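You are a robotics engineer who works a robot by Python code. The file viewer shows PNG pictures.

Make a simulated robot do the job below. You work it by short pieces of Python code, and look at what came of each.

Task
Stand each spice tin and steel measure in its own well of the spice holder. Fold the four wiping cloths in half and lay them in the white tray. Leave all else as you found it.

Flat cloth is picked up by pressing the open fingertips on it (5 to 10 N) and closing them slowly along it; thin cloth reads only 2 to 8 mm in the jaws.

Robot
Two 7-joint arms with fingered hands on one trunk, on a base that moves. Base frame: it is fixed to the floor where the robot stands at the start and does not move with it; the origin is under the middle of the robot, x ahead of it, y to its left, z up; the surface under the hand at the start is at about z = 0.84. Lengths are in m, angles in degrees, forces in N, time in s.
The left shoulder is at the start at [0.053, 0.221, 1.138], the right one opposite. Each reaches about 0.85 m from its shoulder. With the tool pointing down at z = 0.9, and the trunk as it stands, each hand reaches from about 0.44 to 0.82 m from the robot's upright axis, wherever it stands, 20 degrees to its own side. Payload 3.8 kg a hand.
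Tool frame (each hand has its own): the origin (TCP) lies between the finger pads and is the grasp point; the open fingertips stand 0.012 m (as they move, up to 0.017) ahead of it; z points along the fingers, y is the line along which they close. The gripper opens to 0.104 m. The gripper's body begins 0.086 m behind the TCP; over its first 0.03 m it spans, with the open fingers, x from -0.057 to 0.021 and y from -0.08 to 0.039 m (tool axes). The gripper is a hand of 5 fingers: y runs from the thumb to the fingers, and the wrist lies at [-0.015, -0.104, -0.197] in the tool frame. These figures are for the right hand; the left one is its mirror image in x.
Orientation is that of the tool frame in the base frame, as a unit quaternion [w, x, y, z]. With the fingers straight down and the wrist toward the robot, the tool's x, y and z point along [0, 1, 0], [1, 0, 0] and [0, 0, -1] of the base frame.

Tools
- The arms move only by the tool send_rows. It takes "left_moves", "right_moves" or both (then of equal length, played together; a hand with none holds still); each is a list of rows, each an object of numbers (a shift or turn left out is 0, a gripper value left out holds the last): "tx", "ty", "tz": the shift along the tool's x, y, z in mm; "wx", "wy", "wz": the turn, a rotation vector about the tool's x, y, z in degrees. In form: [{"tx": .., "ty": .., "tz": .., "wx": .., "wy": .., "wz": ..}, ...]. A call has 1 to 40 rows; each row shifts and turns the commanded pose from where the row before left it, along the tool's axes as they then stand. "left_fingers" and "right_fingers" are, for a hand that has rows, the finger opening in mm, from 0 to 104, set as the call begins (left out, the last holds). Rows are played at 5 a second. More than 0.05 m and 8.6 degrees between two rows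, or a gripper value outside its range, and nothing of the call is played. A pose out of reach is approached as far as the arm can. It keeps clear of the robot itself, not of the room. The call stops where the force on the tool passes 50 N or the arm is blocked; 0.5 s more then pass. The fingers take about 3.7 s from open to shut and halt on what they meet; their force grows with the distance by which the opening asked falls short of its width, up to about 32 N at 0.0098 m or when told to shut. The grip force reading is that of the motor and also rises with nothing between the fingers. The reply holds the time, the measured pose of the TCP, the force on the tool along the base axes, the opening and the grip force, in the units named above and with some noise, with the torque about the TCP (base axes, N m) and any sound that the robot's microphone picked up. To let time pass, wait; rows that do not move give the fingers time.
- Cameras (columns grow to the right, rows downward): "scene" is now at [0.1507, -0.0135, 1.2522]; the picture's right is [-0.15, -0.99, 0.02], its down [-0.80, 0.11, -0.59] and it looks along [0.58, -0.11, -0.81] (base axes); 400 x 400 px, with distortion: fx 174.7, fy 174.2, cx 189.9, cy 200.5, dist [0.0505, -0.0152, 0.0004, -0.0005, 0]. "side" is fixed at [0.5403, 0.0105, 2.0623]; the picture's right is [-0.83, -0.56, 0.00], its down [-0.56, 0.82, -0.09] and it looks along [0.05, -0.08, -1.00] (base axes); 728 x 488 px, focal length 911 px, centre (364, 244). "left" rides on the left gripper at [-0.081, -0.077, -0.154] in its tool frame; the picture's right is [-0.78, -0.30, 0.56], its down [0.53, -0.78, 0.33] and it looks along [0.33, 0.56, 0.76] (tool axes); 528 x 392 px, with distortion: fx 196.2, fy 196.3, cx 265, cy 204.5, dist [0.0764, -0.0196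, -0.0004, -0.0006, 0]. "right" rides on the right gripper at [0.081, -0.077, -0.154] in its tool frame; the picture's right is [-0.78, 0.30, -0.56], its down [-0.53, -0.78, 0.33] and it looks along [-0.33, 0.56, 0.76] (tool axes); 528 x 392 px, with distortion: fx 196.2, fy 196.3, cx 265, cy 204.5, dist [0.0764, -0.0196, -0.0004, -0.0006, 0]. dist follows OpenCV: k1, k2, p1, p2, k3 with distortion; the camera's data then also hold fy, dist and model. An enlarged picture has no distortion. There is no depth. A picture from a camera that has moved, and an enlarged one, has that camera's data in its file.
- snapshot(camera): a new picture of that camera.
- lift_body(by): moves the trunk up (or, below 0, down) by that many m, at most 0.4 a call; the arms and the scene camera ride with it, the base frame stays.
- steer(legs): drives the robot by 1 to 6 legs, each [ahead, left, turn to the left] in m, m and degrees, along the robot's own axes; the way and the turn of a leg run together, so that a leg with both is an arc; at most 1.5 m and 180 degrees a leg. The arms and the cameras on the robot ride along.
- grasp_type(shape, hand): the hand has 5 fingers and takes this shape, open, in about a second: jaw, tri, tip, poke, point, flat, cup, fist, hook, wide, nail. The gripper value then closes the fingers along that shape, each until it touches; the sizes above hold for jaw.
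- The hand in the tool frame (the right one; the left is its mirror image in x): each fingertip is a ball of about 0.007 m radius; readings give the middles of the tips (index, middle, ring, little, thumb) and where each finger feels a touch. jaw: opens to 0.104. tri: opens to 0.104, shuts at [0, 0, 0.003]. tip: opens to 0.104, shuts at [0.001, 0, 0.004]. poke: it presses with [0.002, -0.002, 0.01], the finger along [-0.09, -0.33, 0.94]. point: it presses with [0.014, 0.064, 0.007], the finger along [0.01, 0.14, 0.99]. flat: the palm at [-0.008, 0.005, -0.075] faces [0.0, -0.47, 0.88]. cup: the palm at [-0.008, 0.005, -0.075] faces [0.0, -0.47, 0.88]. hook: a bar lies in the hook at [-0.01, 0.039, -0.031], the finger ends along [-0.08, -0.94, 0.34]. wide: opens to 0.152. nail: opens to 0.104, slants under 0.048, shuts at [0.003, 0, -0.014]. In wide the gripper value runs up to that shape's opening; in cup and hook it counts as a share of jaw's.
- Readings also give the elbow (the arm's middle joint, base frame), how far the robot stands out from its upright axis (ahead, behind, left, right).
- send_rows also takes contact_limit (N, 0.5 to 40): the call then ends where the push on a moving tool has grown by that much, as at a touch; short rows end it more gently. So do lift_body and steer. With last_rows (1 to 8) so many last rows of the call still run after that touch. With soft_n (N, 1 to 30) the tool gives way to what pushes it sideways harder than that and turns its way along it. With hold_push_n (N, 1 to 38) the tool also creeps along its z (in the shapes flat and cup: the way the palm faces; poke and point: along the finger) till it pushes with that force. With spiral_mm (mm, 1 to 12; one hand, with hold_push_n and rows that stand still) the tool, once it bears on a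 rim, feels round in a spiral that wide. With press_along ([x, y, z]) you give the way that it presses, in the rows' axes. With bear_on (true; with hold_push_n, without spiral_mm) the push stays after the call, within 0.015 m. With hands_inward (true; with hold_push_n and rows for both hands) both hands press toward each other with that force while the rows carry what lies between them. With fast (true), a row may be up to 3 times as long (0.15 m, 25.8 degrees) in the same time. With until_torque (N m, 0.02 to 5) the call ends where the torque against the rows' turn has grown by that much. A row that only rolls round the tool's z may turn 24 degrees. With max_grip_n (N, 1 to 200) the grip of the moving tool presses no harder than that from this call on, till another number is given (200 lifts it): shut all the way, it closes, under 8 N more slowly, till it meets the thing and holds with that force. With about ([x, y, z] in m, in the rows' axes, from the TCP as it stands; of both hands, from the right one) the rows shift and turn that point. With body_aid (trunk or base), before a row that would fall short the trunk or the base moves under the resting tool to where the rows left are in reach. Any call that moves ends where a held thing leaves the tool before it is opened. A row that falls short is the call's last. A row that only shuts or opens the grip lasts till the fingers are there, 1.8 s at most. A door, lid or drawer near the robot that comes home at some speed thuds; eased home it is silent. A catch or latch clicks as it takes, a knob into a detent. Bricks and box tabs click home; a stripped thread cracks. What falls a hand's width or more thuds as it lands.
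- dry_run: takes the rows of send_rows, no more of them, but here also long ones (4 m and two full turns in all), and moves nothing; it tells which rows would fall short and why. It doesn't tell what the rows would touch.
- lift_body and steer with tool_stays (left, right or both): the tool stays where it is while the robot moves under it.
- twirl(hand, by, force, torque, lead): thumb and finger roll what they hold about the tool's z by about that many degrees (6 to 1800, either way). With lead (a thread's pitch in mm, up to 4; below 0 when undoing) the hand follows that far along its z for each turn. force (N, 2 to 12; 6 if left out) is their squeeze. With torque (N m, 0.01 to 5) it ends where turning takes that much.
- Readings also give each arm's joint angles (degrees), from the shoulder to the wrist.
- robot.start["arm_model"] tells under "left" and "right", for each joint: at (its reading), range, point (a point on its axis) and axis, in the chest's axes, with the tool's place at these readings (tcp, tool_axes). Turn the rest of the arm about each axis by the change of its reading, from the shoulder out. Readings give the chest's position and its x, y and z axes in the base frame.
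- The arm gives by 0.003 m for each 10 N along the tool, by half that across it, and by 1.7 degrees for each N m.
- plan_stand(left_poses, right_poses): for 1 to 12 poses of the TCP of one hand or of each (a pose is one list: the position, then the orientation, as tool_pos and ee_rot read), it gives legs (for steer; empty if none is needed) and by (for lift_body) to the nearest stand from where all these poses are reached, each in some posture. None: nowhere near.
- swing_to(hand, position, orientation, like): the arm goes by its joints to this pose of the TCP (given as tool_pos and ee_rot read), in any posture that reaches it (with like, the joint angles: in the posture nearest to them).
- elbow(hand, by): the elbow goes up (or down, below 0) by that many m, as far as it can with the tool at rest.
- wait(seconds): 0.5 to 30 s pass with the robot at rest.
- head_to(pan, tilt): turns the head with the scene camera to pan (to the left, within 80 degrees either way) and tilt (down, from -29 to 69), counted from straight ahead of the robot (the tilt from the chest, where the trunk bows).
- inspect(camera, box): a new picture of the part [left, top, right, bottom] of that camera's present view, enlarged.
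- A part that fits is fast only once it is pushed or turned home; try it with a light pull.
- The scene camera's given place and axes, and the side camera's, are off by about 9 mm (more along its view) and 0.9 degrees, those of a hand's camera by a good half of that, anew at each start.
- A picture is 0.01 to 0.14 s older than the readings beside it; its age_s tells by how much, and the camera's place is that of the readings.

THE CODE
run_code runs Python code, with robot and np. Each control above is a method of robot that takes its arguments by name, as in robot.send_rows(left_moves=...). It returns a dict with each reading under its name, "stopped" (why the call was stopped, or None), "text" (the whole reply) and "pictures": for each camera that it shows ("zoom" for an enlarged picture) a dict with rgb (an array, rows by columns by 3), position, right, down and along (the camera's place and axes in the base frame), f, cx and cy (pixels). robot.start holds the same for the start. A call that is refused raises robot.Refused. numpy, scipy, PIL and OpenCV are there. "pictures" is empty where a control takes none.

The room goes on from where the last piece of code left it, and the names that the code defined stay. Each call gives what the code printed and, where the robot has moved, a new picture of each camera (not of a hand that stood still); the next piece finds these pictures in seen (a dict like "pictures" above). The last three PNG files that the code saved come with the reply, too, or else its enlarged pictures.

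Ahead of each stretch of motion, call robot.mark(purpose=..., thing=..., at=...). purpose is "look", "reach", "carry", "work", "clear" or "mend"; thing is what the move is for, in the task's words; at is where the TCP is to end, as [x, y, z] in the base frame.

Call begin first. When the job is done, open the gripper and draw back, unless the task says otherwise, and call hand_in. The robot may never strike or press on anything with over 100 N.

Request:
begin()

```text
The code runs in /workdir/runs/start0.
clock: 0.0
left_tool_pos: [0.4369, 0.1212, 1.041]
left_ee_rot: [-0.003, 0.71, 0.705, -0.002]
left_force: [0.0, 0.0, 0.0]
left_ft_torque: [0.0, 0.0, 0.0]
left_opening: 0.1037
left_gripper_force: 0.0
left_shape: jaw
left_fingertips: [[-0.0066, 0.0582, 0.003], [0.0116, 0.0585, 0.0037], [0.0287, 0.0594, 0.0001], [0.0431, 0.0565, -0.0189], [0.0005, -0.06, 0.0015]]
left_joint angles: [96.2, 53.5, -67.5, 131.6, 66.7, -96.8, 71.8]
left_elbow: [0.2489, 0.44, 1.1411]
right_tool_pos: [0.4745, -0.2927, 1.0024]
right_ee_rot: [0.003, 0.706, 0.708, 0.001]
right_force: [0.0, 0.0, 0.0]
right_ft_torque: [0.0, 0.0, 0.0]
right_opening: 0.1037
right_gripper_force: 0.0
right_shape: jaw
right_fingertips: [[0.0063, 0.0575, 0.003], [-0.0111, 0.0592, 0.0042], [-0.0278, 0.0582, 0.0], [-0.0435, 0.0577, -0.0187], [-0.0001, -0.0595, 0.0013]]
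right_joint angles: [-2.1, 108.9, 15.8, 126.6, 79.5, -55.6, 50.1]
right_elbow: [0.0998, -0.4949, 1.2328]
trunk travel left (down, up): [-0.217, 0.239]
robot x, y, heading: [-0.0016, -0.0019, -0.5]
stands out: [0.55, 0.32, 0.51, 0.57]
chest position: [0.0137, -0.0, 1.1443]
chest axes: [[0.9886, 0.0, -0.1505], [0.0, 1.0, 0.0], [0.1505, 0.0, 0.9886]]
head pan, tilt: [-8.6, 45.3]
at 0 s; pictures: scene, right, left, side
```

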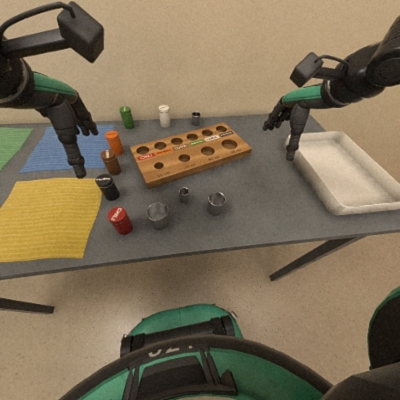

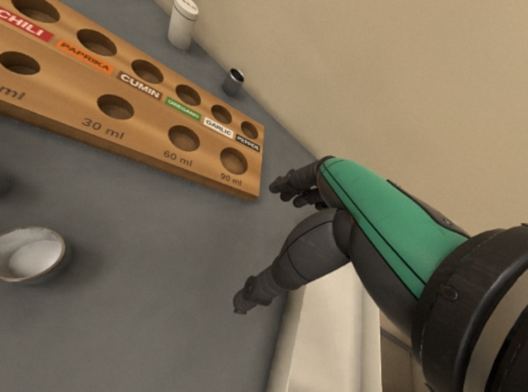

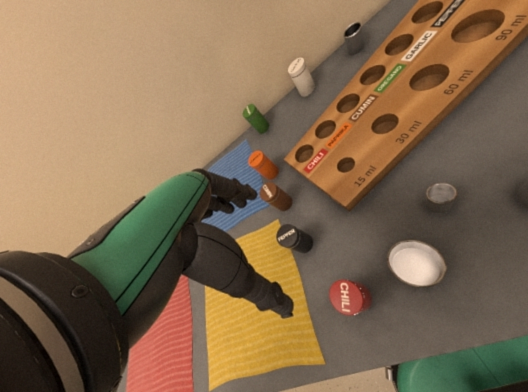

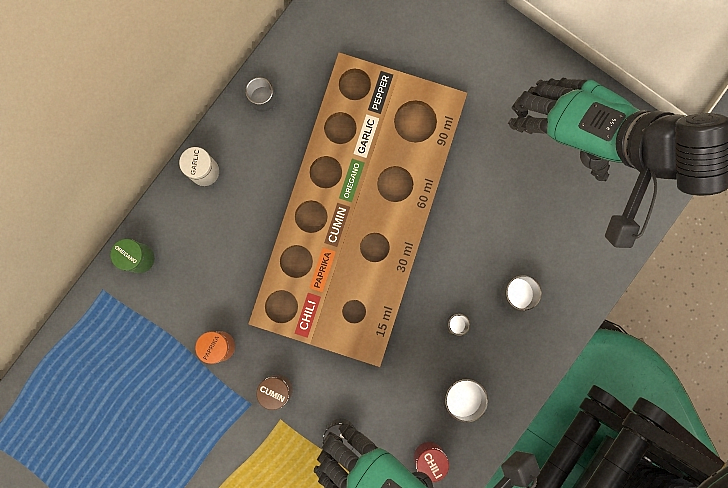

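```python
import cv2, json
from PIL import Image
print(robot.start.keys())
for k,v in robot.start['pictures'].items():
    print(k,{a:(b if a!='rgb' else b.shape) for a,b in v.items()})
print(json.dumps(robot.start['arm_model'],default=str))
def save(p,name,s=1):
    im=Image.fromarray(p['rgb'] if isinstance(p,dict) else p)
    if s!=1: im=im.resize((int(im.width*s),int(im.height*s)),Image.LANCZOS)
    im.save(name)
P0=robot.start['pictures']
save(P0['scene'],'a.png',3); save(P0['side'],'b.png',2); save(P0['left'],'c.png',2.5)
```

```text
dict_keys(['stopped', 'text', 'clock', 'left_tool_pos', 'left_ee_rot', 'left_force', 'left_ft_torque', 'left_opening', 'left_gripper_force', 'left_shape', 'left_fingertips', 'left_joint angles', 'left_elbow', 'right_tool_pos', 'right_ee_rot', 'right_force', 'right_ft_torque', 'right_opening', 'right_gripper_force', 'right_shape', 'right_fingertips', 'right_joint angles', 'right_elbow', 'trunk travel left (down, up)', 'robot x, y, heading', 'stands out', 'chest position', 'chest axes', 'head pan, tilt', 'pictures', 'arm_model'])
scene {'position': array([ 0.1507, -0.0135,  1.2522]), 'right': array([-0.1483, -0.9887,  0.0225]), 'down': array([-0.8004,  0.1066, -0.5899]), 'along': array([ 0.5808, -0.1055, -0.8072]), 'f': 174.7, 'cx': 189.9, 'cy': 200.5, 'fy': 174.2, 'dist': array([ 0.0505, -0.0152,  0.0004, -0.0005,  0.    ]), 'model': 'radial', 'age_s': 0.04, 'rgb': (400, 400, 3)}
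right {'position': array([ 0.397 , -0.2104,  1.1558]), 'right': array([ 0.2947, -0.7739,  0.5605]), 'down': array([-0.7732, -0.5378, -0.3361]), 'along': array([ 0.5615, -0.3343, -0.7569]), 'f': 196.2, 'cx': 265.0, 'cy': 204.5, 'fy': 196.3, 'dist': array([ 0.0764, -0.0196, -0.0004, -0.0006,  0.    ]), 'model': 'radial', 'age_s': 0.024, 'rgb': (392, 528, 3)}
left {'position': array([0.3601, 0.04  , 1.1947]), 'right': array([-0.3041, -0.7732, -0.5566]), 'down': array([-0.7746,  0.5407, -0.328 ]), 'along': array([ 0.5546,  0.3313, -0.7633]), 'f': 196.2, 'cx': 265.0, 'cy': 204.5, 'fy': 196.3, 'dist': array([ 0.0764, -0.0196, -0.0004, -0.0006,  0.    ]), 'model': 'radial', 'age_s': 0.037, 'rgb': (392, 528, 3)}
side {'position': array([0.5403, 0.0105, 2.0623]), 'right': array([-0.8263, -0.5632,  0.    ]), 'down': array([-0.5608,  0.8228, -0.0916]), 'along': array([ 0.0516, -0.0757, -0.9958]), 'f': 910.6, 'cx': 364.0, 'cy': 244.0, 'age_s': 0.096, 'rgb': (488, 728, 3)}
{"left": {"at": [96.25, 53.5, -67.51, 131.63, 66.69, -96.78, 71.77], "range": [[-66.0, 170.0], [-23.0, 147.0], [-147.0, 147.0], [2.0, 144.0], [-164.0, 164.0], [-115.0, 115.0], [-172.0, 172.0]], "point": [[0.0397, 0.1521, 0.0002], [0.0397, 0.2211, 0.0002], [0.0915, 0.2916, 0.0059], [0.233, 0.4396, 0.0328], [0.2731, 0.3475, 0.075], [0.3017, 0.1367, 0.1423], [0.3408, 0.1366, 0.1036]], "axis": [[0.0, -1.0, 0.0], [-0.1091, 0.0, 0.994], [-0.5912, -0.8039, -0.0648], [0.4065, -0.2276, -0.8849], [-0.1278, 0.9448, -0.3017], [-0.67, -0.3066, -0.6761], [-0.711, 0.0033, 0.7032]], "slides": [false, false, false, false, false, false, false], "tcp": [0.4334, 0.1212, -0.0378], "tool_axes": [[0.007, 1.0, 0.0023], [0.9895, -0.0072, 0.1447], [0.1447, 0.0013, -0.9895]]}, "right": {"at": [-2.11, 108.91, 15.82, 126.61, 79.5, -55.6, 50.14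], "range": [[-66.0, 170.0], [-23.0, 147.0], [-147.0, 147.0], [2.0, 144.0], [-164.0, 164.0], [-115.0, 115.0], [-172.0, 172.0]], "point": [[0.0397, -0.152, 0.0002], [0.0397, -0.2211, 0.0002], [0.0408, -0.3039, 0.0286], [0.0719, -0.4947, 0.1014], [0.1704, -0.449, 0.1115], [0.3426, -0.3073, 0.1082], [0.3821, -0.3073, 0.07]], "axis": [[0.0, -1.0, 0.0], [-0.9993, 0.0, 0.0366], [0.0119, -0.946, 0.3238], [-0.2391, 0.3118, 0.9196], [0.7723, 0.6351, -0.0146], [0.5351, -0.638, 0.5537], [0.7188, -0.0005, -0.6952]], "slides": [false, false, false, false, false, false, false], "tcp": [0.4764, -0.2926, -0.0704], "tool_axes": [[-0.0023, 1.0, -0.0031], [0.9878, 0.0028, 0.1556], [0.1556, -0.0027, -0.9878]]}}
at 0 s; pictures: a.png, b.png, c.png
```

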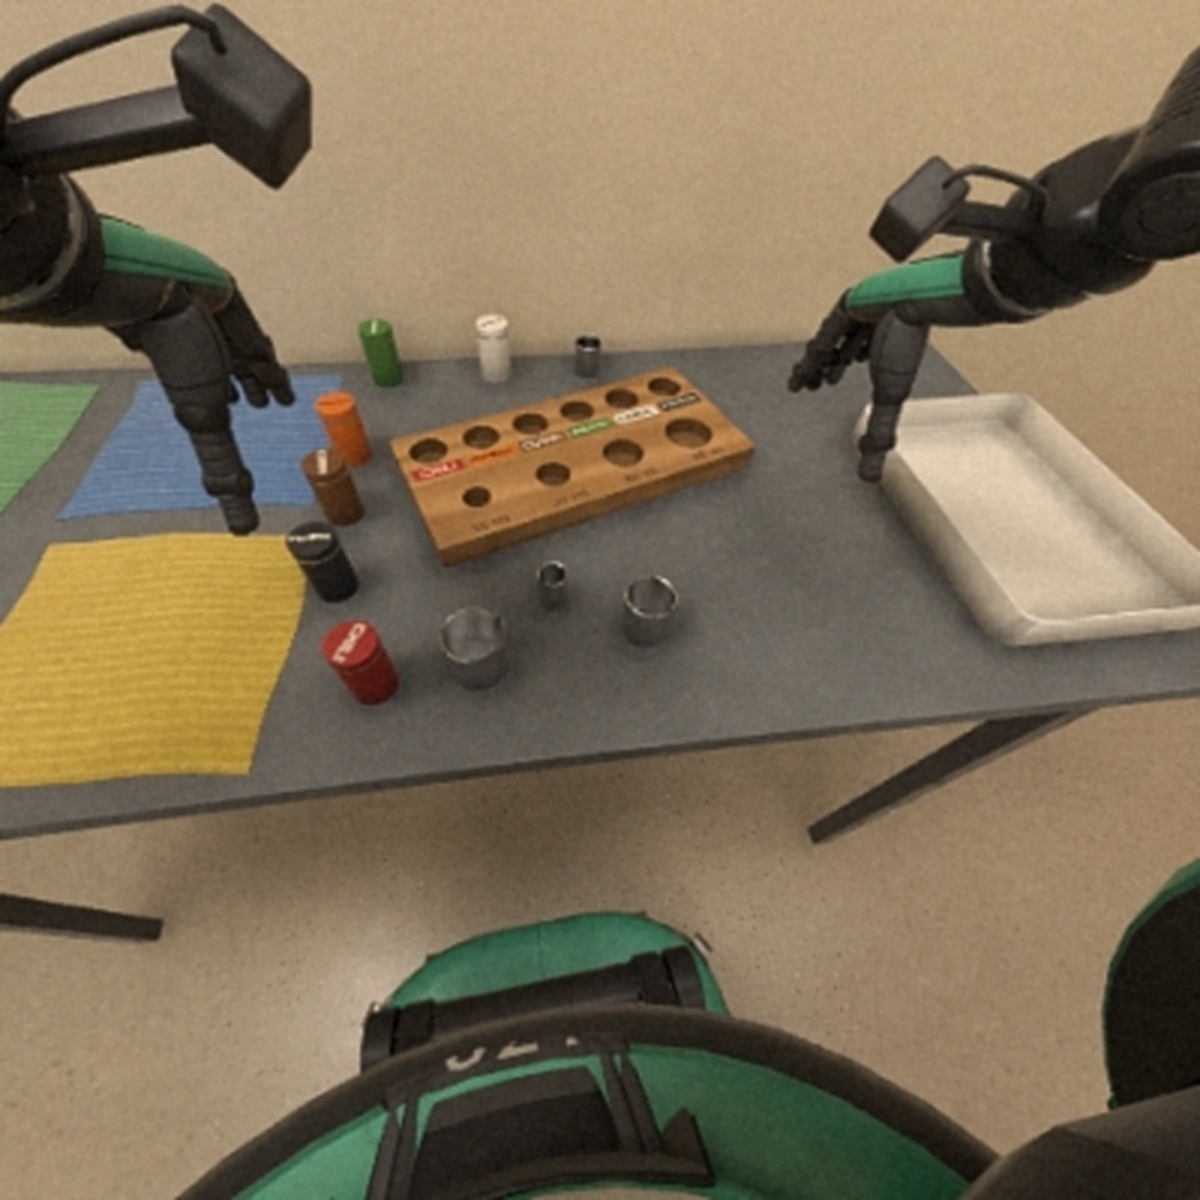

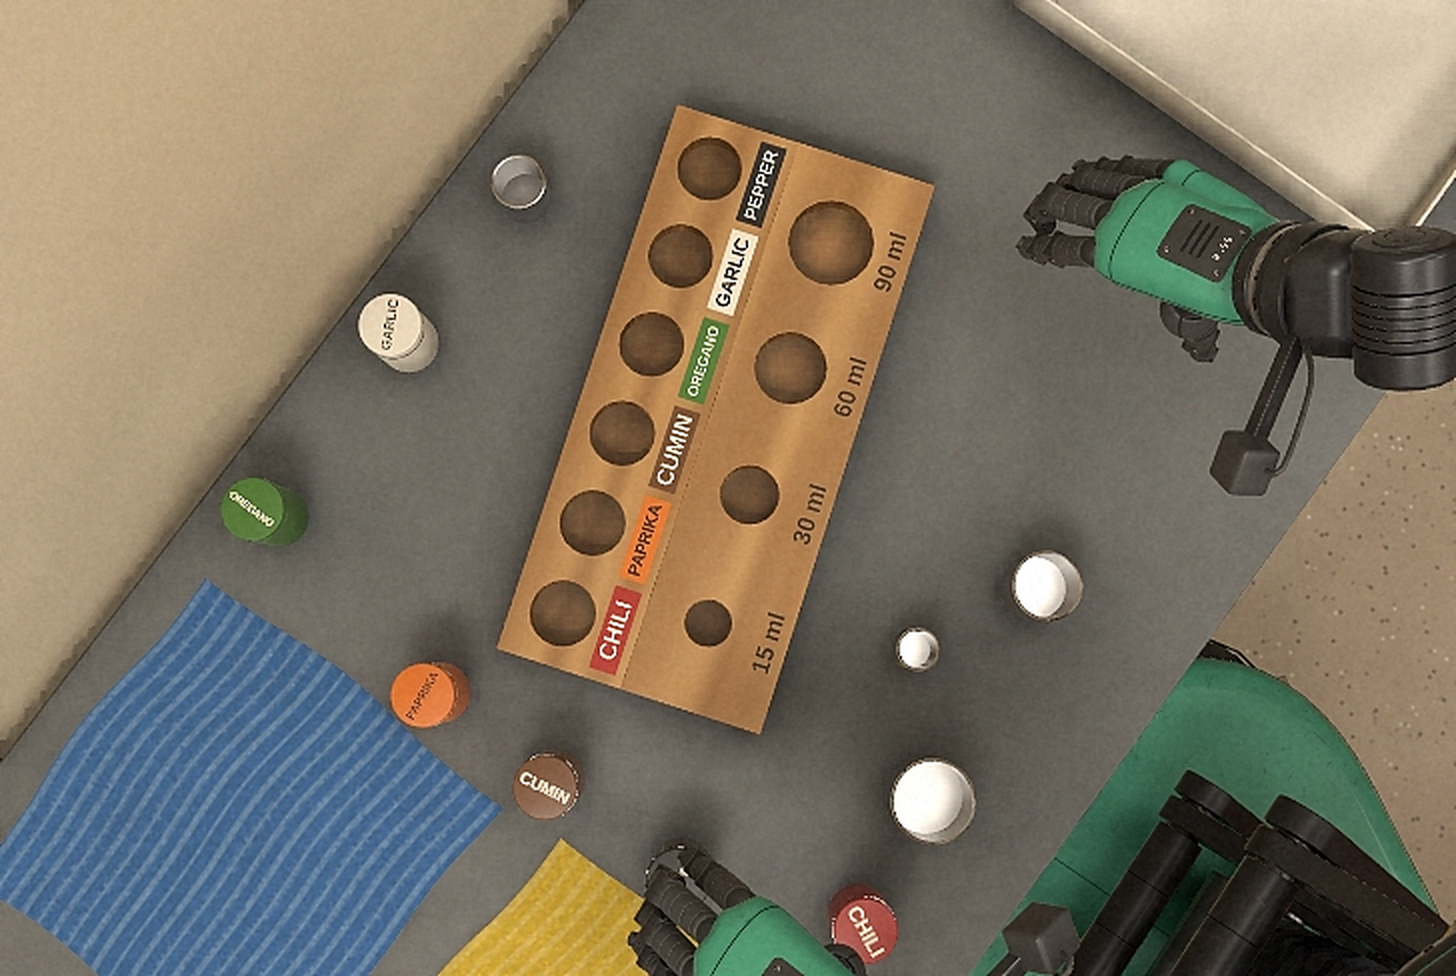

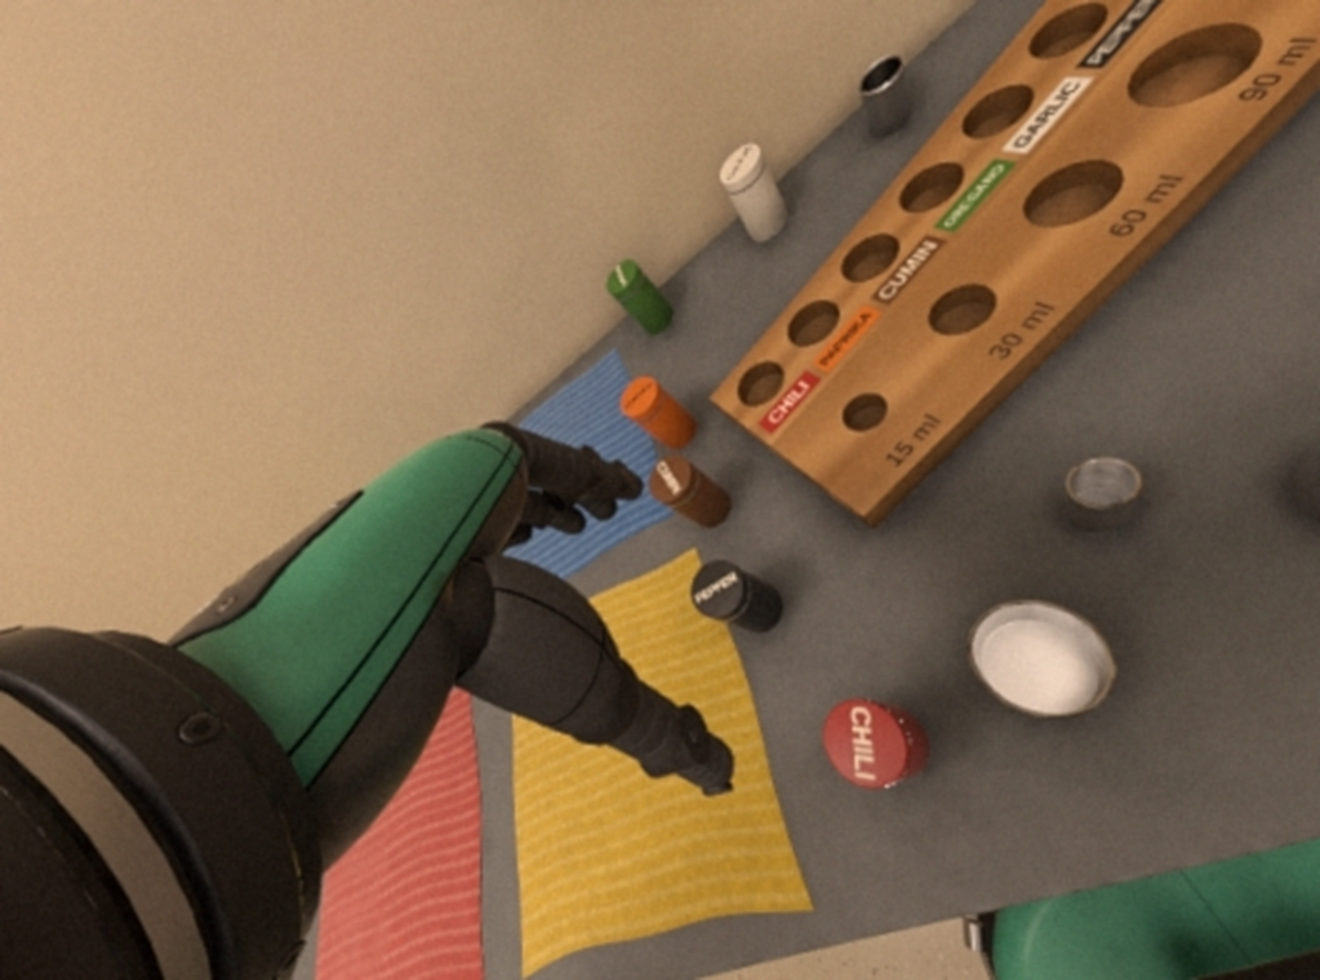

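```python
z1=robot.inspect(camera='side',box=[420,260,580,440])['pictures']['zoom']
z2=robot.inspect(camera='scene',box=[90,160,250,260])['pictures']['zoom']
z3=robot.inspect(camera='left',box=[320,160,528,330])['pictures']['zoom']
for z in (z1,z2,z3): print({a:(b if a!='rgb' else b.shape) for a,b in z.items()})
save(z1,'a.png');save(z2,'b.png');save(z3,'c.png')
```

```text
{'position': array([0.5403, 0.0105, 2.0623]), 'right': array([-0.8263, -0.5632,  0.    ]), 'down': array([-0.5608,  0.8228, -0.0916]), 'along': array([ 0.0516, -0.0757, -0.9958]), 'f': 2468.8, 'cx': -4.7, 'cy': -43.4, 'age_s': 0.096, 'rgb': (488, 728, 3)}
{'position': array([ 0.1507, -0.0135,  1.2522]), 'right': array([-0.1483, -0.9887,  0.0225]), 'down': array([-0.8004,  0.1066, -0.5899]), 'along': array([ 0.5808, -0.1055, -0.8072]), 'f': 441.9, 'cx': 248.8, 'cy': 176.1, 'age_s': 0.04, 'rgb': (400, 400, 3)}
{'position': array([0.3601, 0.04  , 1.1947]), 'right': array([-0.3041, -0.7732, -0.5566]), 'down': array([-0.7746,  0.5407, -0.328 ]), 'along': array([ 0.5546,  0.3313, -0.7633]), 'f': 464.7, 'cx': -90.5, 'cy': 104.2, 'age_s': 0.037, 'rgb': (393, 528, 3)}
at 0 s; pictures: a.png, b.png, c.png
```

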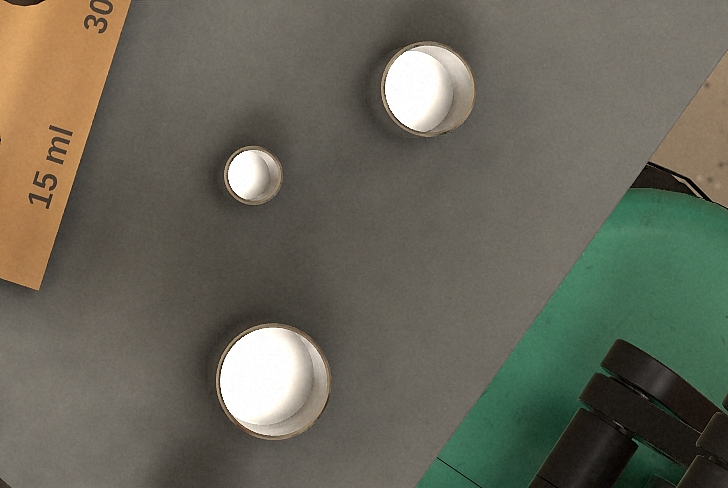

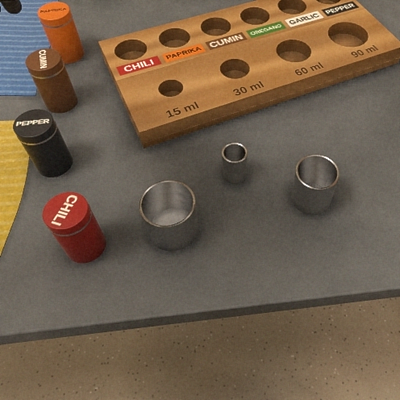

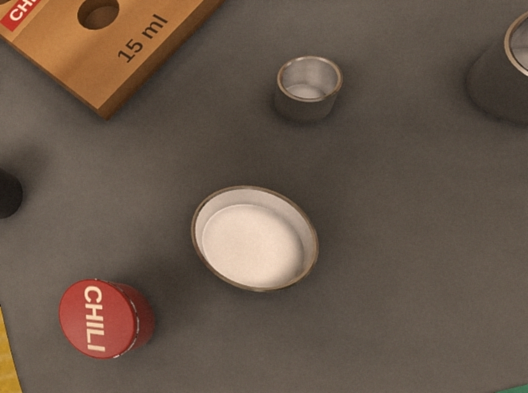

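```python
from scipy.spatial.transform import Rotation as Rot
from scipy.optimize import least_squares
np.set_printoptions(precision=4,suppress=True,linewidth=160)
def camR(p): 
    M=np.array([p['right'],p['down'],p['along']],float).T
    u,s,vt=np.linalg.svd(M); return u@vt
def Kd(p):
    K=np.array([[p['f'],0,p['cx']],[0,p.get('fy',p['f']),p['cy']],[0,0,1.]])
    return K,np.array(p.get('dist',np.zeros(5)),float)
def normpx(p,uv):
    K,d=Kd(p); uv=np.array(uv,float).reshape(-1,1,2)
    return cv2.undistortPointsIter(uv,K,d,None,None,(cv2.TERM_CRITERIA_COUNT|cv2.TERM_CRITERIA_EPS,50,1e-9)).reshape(-1,2)
def rays(p,uv):
    n=normpx(p,uv); v=np.c_[n,np.ones(len(n))]@camR(p).T
    return v/np.linalg.norm(v,axis=1)[:,None]
def onz(p,uv,z):
    r=rays(p,uv); o=np.array(p['position']); t=(z-o[2])/r[:,2]
    out=o+r*t[:,None]
    return out[0] if np.ndim(uv)==1 else out
def proj(p,X):
    X1=np.array(X,float).reshape(-1,3); K,d=Kd(p)
    Xc=(X1-p['position'])@camR(p)
    uv=cv2.projectPoints(Xc,np.zeros(3),np.zeros(3),K,d)[0].reshape(-1,2)
    return uv[0] if np.ndim(X)==1 else uv
def tri(obs):
    A=np.zeros((3,3));b=np.zeros(3)
    for p,uv in obs:
        r=rays(p,uv)[0];M=np.eye(3)-np.outer(r,r);A+=M;b+=M@p['position']
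    X=np.linalg.solve(A,b)
    return X,[np.linalg.norm(np.cross(X-p['position'],rays(p,uv)[0])) for p,uv in obs]
def zoom(cam,box): return robot.inspect(camera=cam,box=[int(round(b)) for b in box])['pictures']['zoom']
Z={}
Z['side']=zoom('side',[230,40,490,380])
Z['scene']=zoom('scene',[122,110,258,200])
Z['left']=zoom('left',[275,0,528,215])
Z['right']=zoom('right',[0,0,275,205])
save(Z['scene'],'a.png',3);save(Z['left'],'b.png',2.5);save(Z['right'],'c.png',2.5)
```

```text
at 0 s; pictures: a.png, b.png, c.png
```

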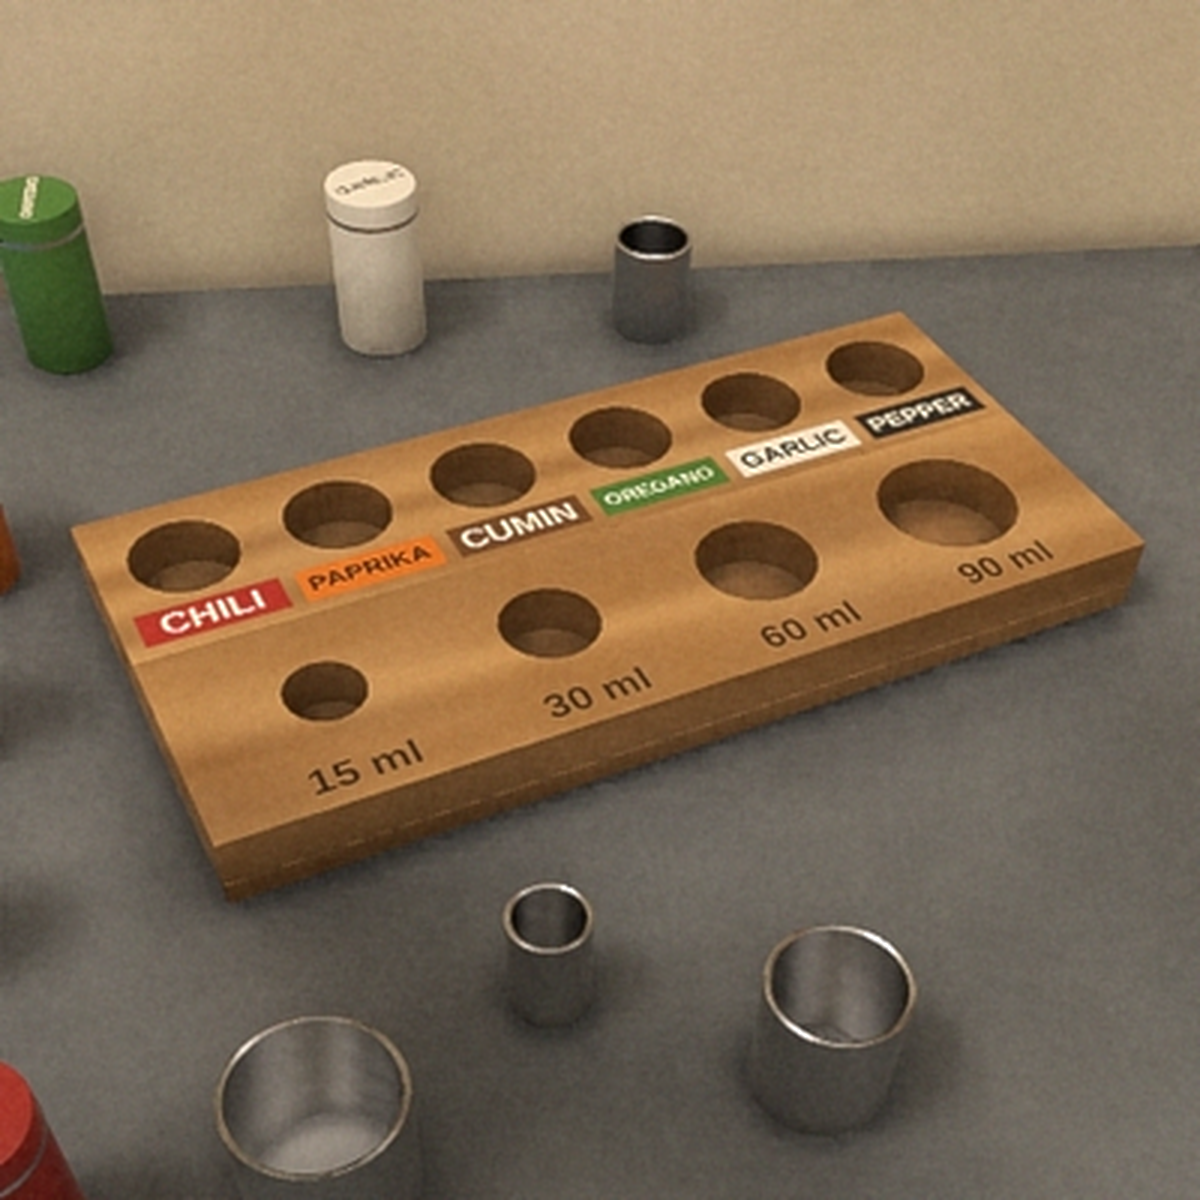

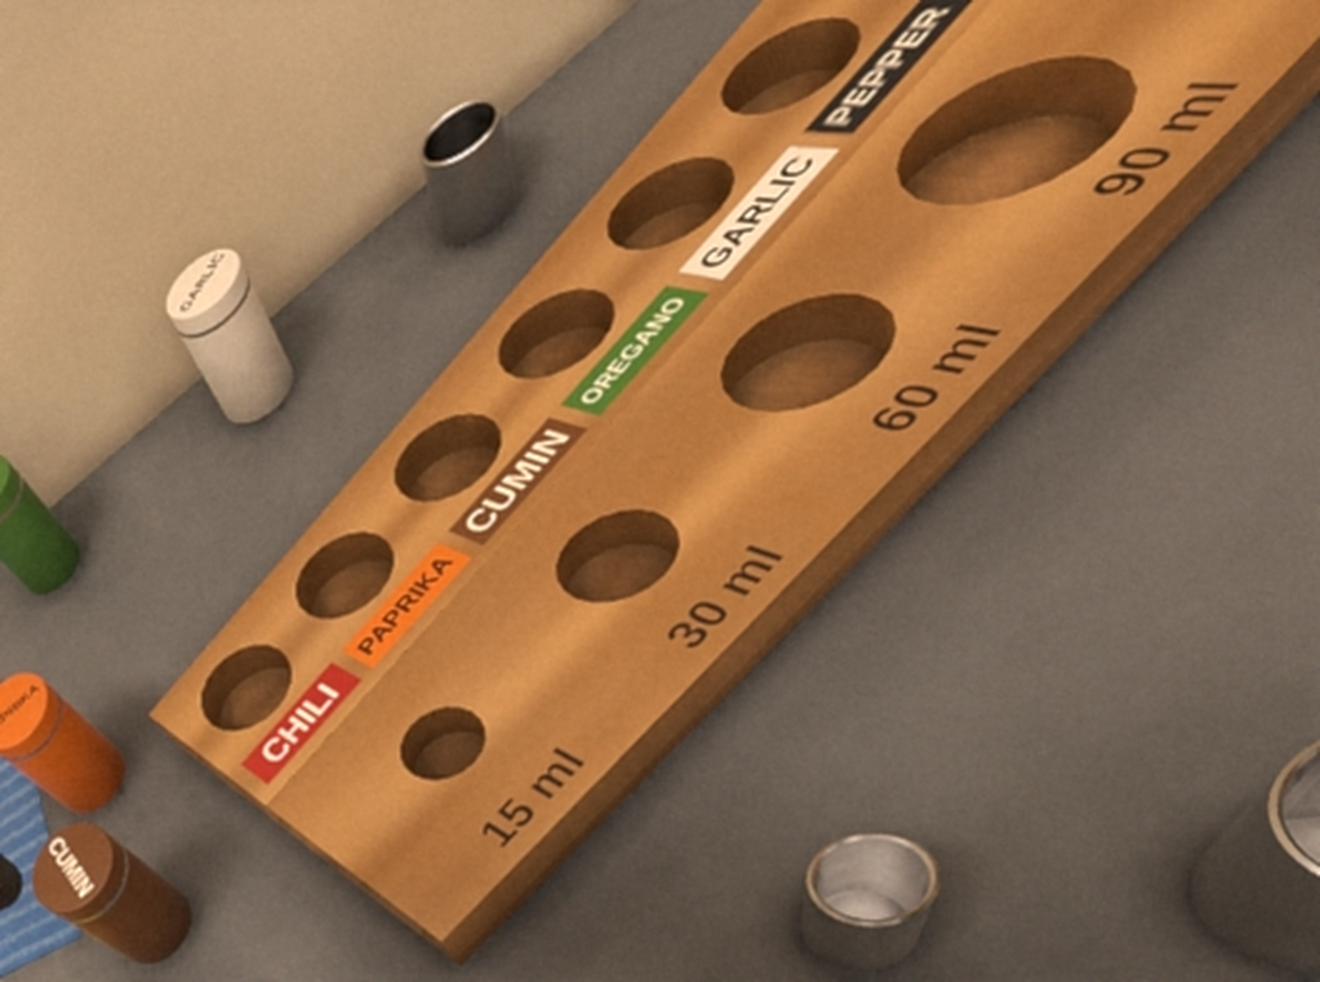

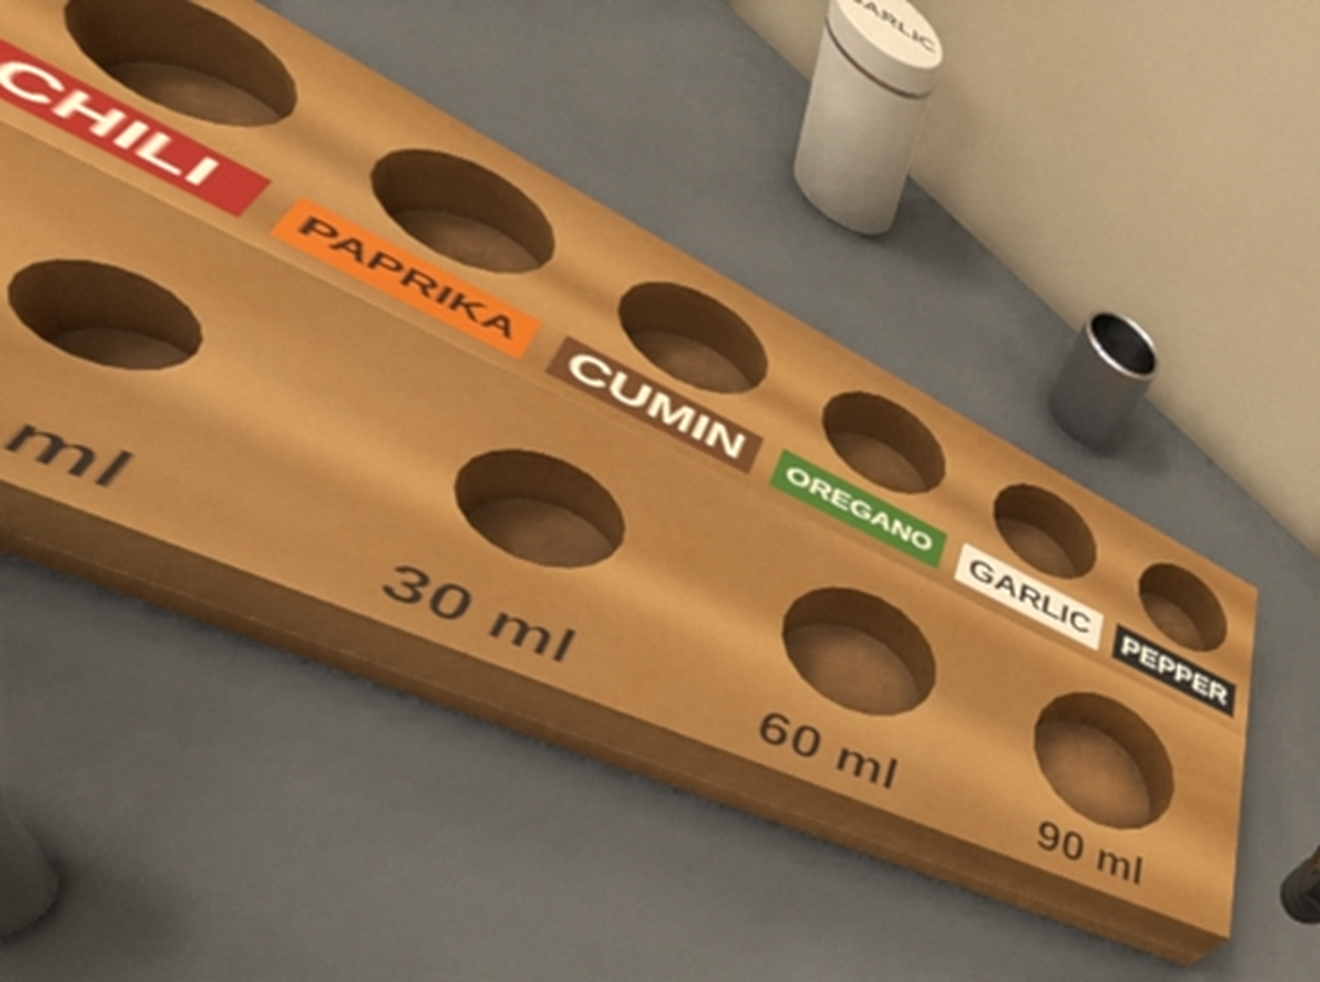

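```python
WN=['chili','paprika','cumin','oregano','garlic','pepper','m15','m30','m60','m90']
px={'side':np.array([[562,613],[593,522],[622,433],[651,344],[680,256],[709,169],[708,623],[749,494],[790,368],[831,242]])/2,
'scene':np.array([[184,556],[337,514],[482,475],[620,438],[751,402],[875,368],[325,690],[549,623],[756,560],[947,502]])/3,
'left':np.array([[246,688],[344,575],[448,458],[556,333],[670,204],[790,66],[443,743],[617,556],[808,352],[1016,131]])/2.5,
'right':np.array([[180,55],[462,211],[693,338],[884,442],[1045,531],[1183,607],[105,315],[540,508],[859,651],[1104,760]])/2.5}
pp={'side':P0['side'],'scene':Z['scene'],'left':Z['left'],'right':Z['right']}
W0={}
for i,n in enumerate(WN):
    X,e=tri([(pp[c],px[c][i]) for c in pp]); W0[n]=X
    print(n,X,np.round(np.array(e)*1000,1), tri([(pp[c],px[c][i]) for c in ('left','right')])[0])
save(Z['side'],'a.png',2)
```

```text
chili [0.6449 0.0547 0.8772] [6.2 6.2 4.4 4.5] [0.6473 0.0558 0.8746]
paprika [ 0.6626 -0.004   0.8773] [7.6 7.  4.6 4.2] [ 0.6662 -0.0027  0.8733]
cumin [ 0.6809 -0.0624  0.8764] [8.1 7.6 5.2 4.4] [ 0.6851 -0.0617  0.8718]
oregano [ 0.6992 -0.1211  0.8762] [8.8 7.9 5.3 4.2] [ 0.7038 -0.121   0.8713]
garlic [ 0.7173 -0.18    0.8757] [9.5 8.3 5.9 4. ] [ 0.7226 -0.1806  0.8701]
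pepper [ 0.7352 -0.2388  0.8758] [10.1  9.   6.   3.7] [ 0.7412 -0.2405  0.8695]
m15 [0.5643 0.0066 0.8782] [6.4 5.4 3.8 4.6] [0.5678 0.0083 0.8738]
m30 [ 0.5903 -0.0762  0.8768] [8.2 6.4 4.7 4.4] [ 0.5943 -0.0751  0.8716]
m60 [ 0.6156 -0.1595  0.8763] [9.  7.3 5.2 4.1] [ 0.6201 -0.1598  0.8704]
m90 [ 0.6412 -0.2434  0.8756] [10.5  8.5  6.   3.8] [ 0.6459 -0.2448  0.8693]
at 0 s; pictures: a.png
```

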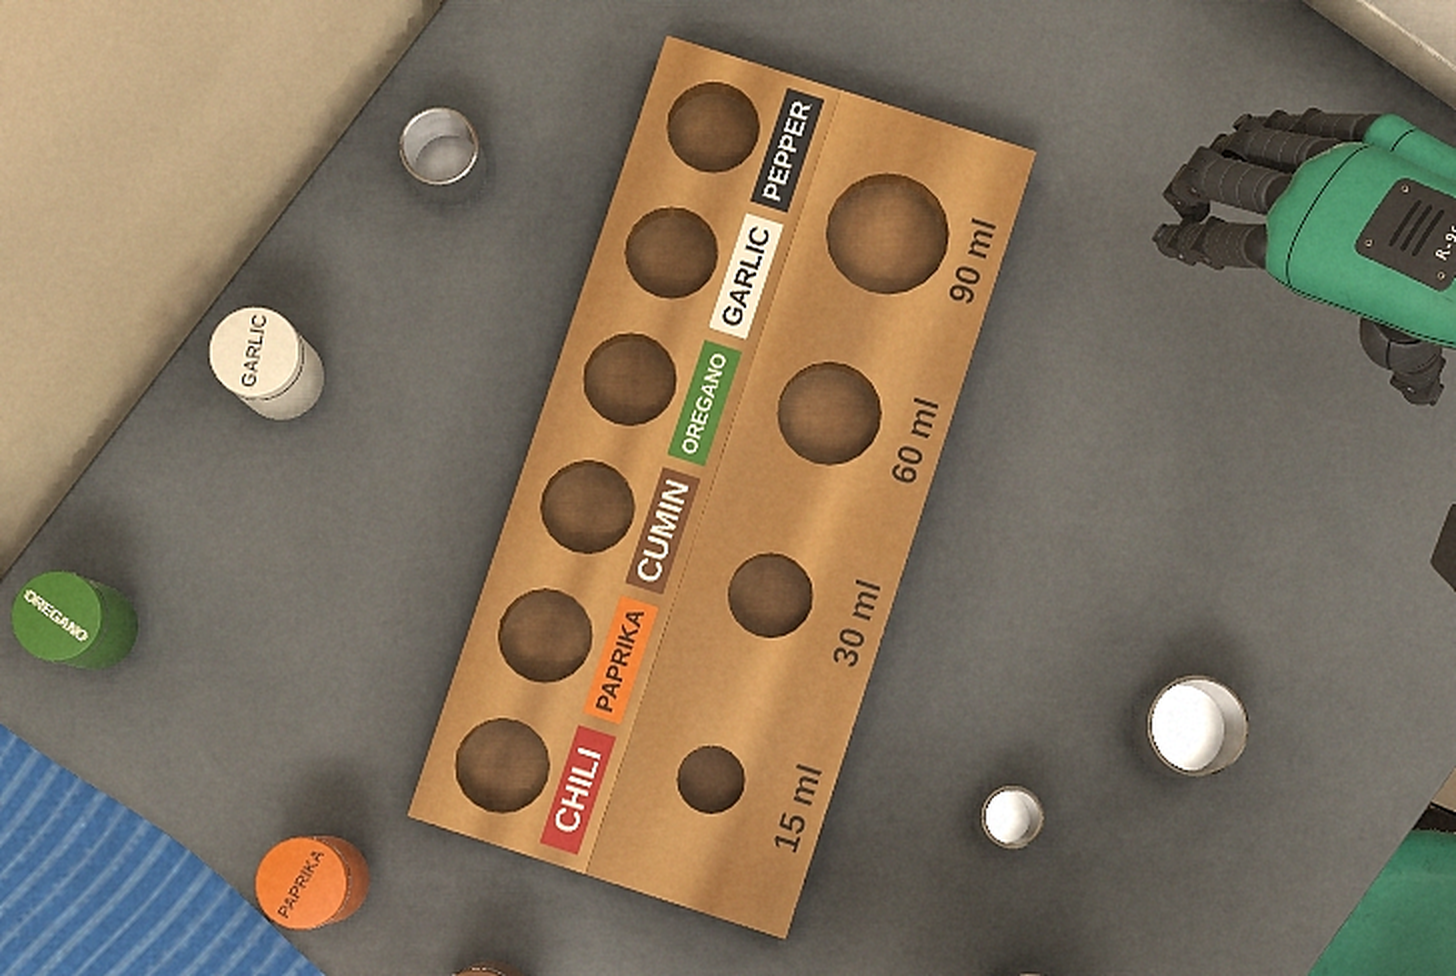

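```python
from scipy.ndimage import map_coordinates, gaussian_filter, gaussian_filter1d
def ortho(p,c,half,res=0.00025):
    n=int(2*half/res); g=(np.arange(n)-(n-1)/2)*res
    # picture up = +x, picture left = +y
    XX=c[0]-g[:,None]+0*g[None,:]; YY=c[1]-g[None,:]+0*g[:,None]
    uv=proj(p,np.c_[XX.ravel(),YY.ravel(),np.full(XX.size,c[2])]).astype(np.float32)
    return cv2.remap(p['rgb'],uv[:,0].reshape(n,n),uv[:,1].reshape(n,n),cv2.INTER_CUBIC)
def edgepts(p,c,r,w,angs,sign=0):
    rr=np.arange(r-w,r+w,0.0001)
    X=np.stack([c[0]+np.cos(angs)[:,None]*rr,c[1]+np.sin(angs)[:,None]*rr,np.full((len(angs),len(rr)),c[2])],-1)
    uv=proj(p,X.reshape(-1,3)); im=gaussian_filter(p['rgb'].astype(float),(0.7,0.7,0))
    v=np.stack([map_coordinates(im[...,k],[uv[:,1],uv[:,0]],order=1,mode='nearest') for k in range(3)],-1).reshape(len(angs),len(rr),3)
    g=gaussian_filter1d(v,2,axis=1,order=1)
    s=np.linalg.norm(g,axis=2) if sign==0 else sign*g.sum(2)
    j=s.argmax(1); H,Wd=im.shape[:2]
    U=uv.reshape(len(angs),len(rr),2)[np.arange(len(angs)),j]
    ok=(j>1)&(j<len(rr)-2)&(U[:,0]>2)&(U[:,1]>2)&(U[:,0]<Wd-3)&(U[:,1]<H-3)
    return X[np.arange(len(angs)),j][ok],U[ok]
def fitcirc(p,c,r,sign=0,ws=(0.005,0.002,0.001),angs=None,fixr=False):
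    c=np.array(c,float); angs=np.linspace(0,2*np.pi,120,endpoint=False) if angs is None else angs
    for w in ws:
        X,U=edgepts(p,c,r,w,angs,sign)
        f=lambda q:np.hypot(X[:,0]-q[0],X[:,1]-q[1])-(r if fixr else q[2])
        q=least_squares(f,[c[0],c[1],r],loss='cauchy',f_scale=0.0003,x_scale=0.001).x
        c[:2]=q[:2]; res=f(q); r=r if fixr else q[2]
    ok=abs(res)<0.0005
    return c,r,U[ok],ok.sum()/len(angs)
def zoomat(cam,p,c,half):
    pts=np.array([[c[0]+a*half,c[1]+b*half,c[2]] for a,b in [(1,0),(-1,0),(0,1),(0,-1),(.7,.7),(-.7,.7),(.7,-.7),(-.7,-.7)]])
    uv=proj(p,pts); H,Wd=p['rgb'].shape[:2]
    lo=uv.min(0);hi=uv.max(0);m=(lo+hi)/2;h=np.maximum((hi-lo)/2,[Wd/12,H/12])
    lo=np.maximum(m-h,0);hi=np.minimum(m+h,[Wd,H])
    return zoom(cam,[lo[0],lo[1],hi[0],hi[1]])
def tile(ims,cols):
    h=max(i.shape[0] for i in ims);w=max(i.shape[1] for i in ims)
    rows=(len(ims)+cols-1)//cols;o=np.zeros((rows*h,cols*w,3),np.uint8)
    for k,i in enumerate(ims): o[k//cols*h:k//cols*h+i.shape[0],k%cols*w:k%cols*w+i.shape[1]]=i
    return o
def showfit(p,c0,c,r,half=0.035,res=0.0003):
    o=ortho(p,c0,half,res).copy();n=o.shape[0]
    for a in np.linspace(0,2*np.pi,36,endpoint=False):
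        x=c[0]+r*np.cos(a);y=c[1]+r*np.sin(a)
        cv2.circle(o,(int(round((n-1)/2-(y-c0[1])/res)),int(round((n-1)/2-(x-c0[0])/res))),1,(0,255,255),-1)
    return o
r0=dict(zip(WN,[.0215]*6+[.0155,.0195,.024,.028]))
OBS=[];ims=[]
for cam in pp:
    for i,n in enumerate(WN):
        c0=onz(pp[cam],px[cam][i],0.875)
        z=zoomat(cam,P0[cam],c0,0.035)
        c,r,U,q=fitcirc(z,c0,r0[n],sign=1)
        print(cam,n,c,round(r*2000,2),round(q,2))
        OBS.append((cam,'w_'+n,normpx(z,U)));ims.append(showfit(z,c0,c,r,res=0.0004))
save(tile(ims,10),'a.png')
```

```text
side chili [0.6446 0.0484 0.875 ] 42.94 1.0
side paprika [ 0.6621 -0.0111  0.875 ] 42.92 1.0
side cumin [ 0.6797 -0.0706  0.875 ] 42.98 1.0
side oregano [ 0.6972 -0.1301  0.875 ] 43.0 1.0
side garlic [ 0.7147 -0.1896  0.875 ] 42.98 1.0
side pepper [ 0.7322 -0.2493  0.875 ] 43.0 1.0
side m15 [0.5629 0.0004 0.875 ] 30.86 1.0
side m30 [ 0.5877 -0.084   0.875 ] 38.85 1.0
side m60 [ 0.6125 -0.1686  0.875 ] 47.78 1.0
side m90 [ 0.6374 -0.2531  0.875 ] 56.74 1.0
scene chili [0.6485 0.0616 0.875 ] 42.57 0.99
scene paprika [0.667  0.0032 0.875 ] 42.59 0.99
scene cumin [ 0.6856 -0.0553  0.875 ] 42.55 1.0
scene oregano [ 0.7041 -0.1139  0.875 ] 42.59 1.0
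scene garlic [ 0.7225 -0.1722  0.875 ] 42.54 1.0
scene pepper [ 0.741 -0.231  0.875] 42.6 1.0
scene m15 [0.568  0.0126 0.875 ] 30.5 1.0
scene m30 [ 0.5943 -0.0702  0.875 ] 38.28 1.0
scene m60 [ 0.6203 -0.1531  0.875 ] 47.25 1.0
scene m90 [ 0.6465 -0.236   0.875 ] 56.05 1.0
left chili [0.642  0.0559 0.875 ] 41.58 1.0
left paprika [ 0.6594 -0.0017  0.875 ] 41.56 1.0
left cumin [ 0.6767 -0.0592  0.875 ] 41.6 1.0
left oregano [ 0.694  -0.1169  0.875 ] 41.59 1.0
left garlic [ 0.7112 -0.1745  0.875 ] 41.59 1.0
left pepper [ 0.7287 -0.2323  0.875 ] 41.59 1.0
left m15 [0.563 0.009 0.875] 29.88 1.0
left m30 [ 0.5876 -0.0727  0.875 ] 37.62 1.0
left m60 [ 0.6122 -0.1547  0.875 ] 46.3 1.0
left m90 [ 0.6367 -0.2366  0.875 ] 55.01 1.0
right chili [0.6536 0.0573 0.875 ] 42.94 0.83
right paprika [ 0.6713 -0.0025  0.875 ] 42.93 1.0
right cumin [ 0.689  -0.0622  0.875 ] 42.91 1.0
right oregano [ 0.7066 -0.1217  0.875 ] 42.84 1.0
right garlic [ 0.7241 -0.1812  0.875 ] 42.76 1.0
right pepper [ 0.7418 -0.2407  0.875 ] 42.7 1.0
right m15 [0.572  0.0089 0.875 ] 30.98 1.0
right m30 [ 0.5972 -0.076   0.875 ] 38.9 1.0
right m60 [ 0.6224 -0.1606  0.875 ] 47.74 1.0
right m90 [ 0.6474 -0.2452  0.875 ] 56.57 1.0
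at 0 s; pictures: a.png
```

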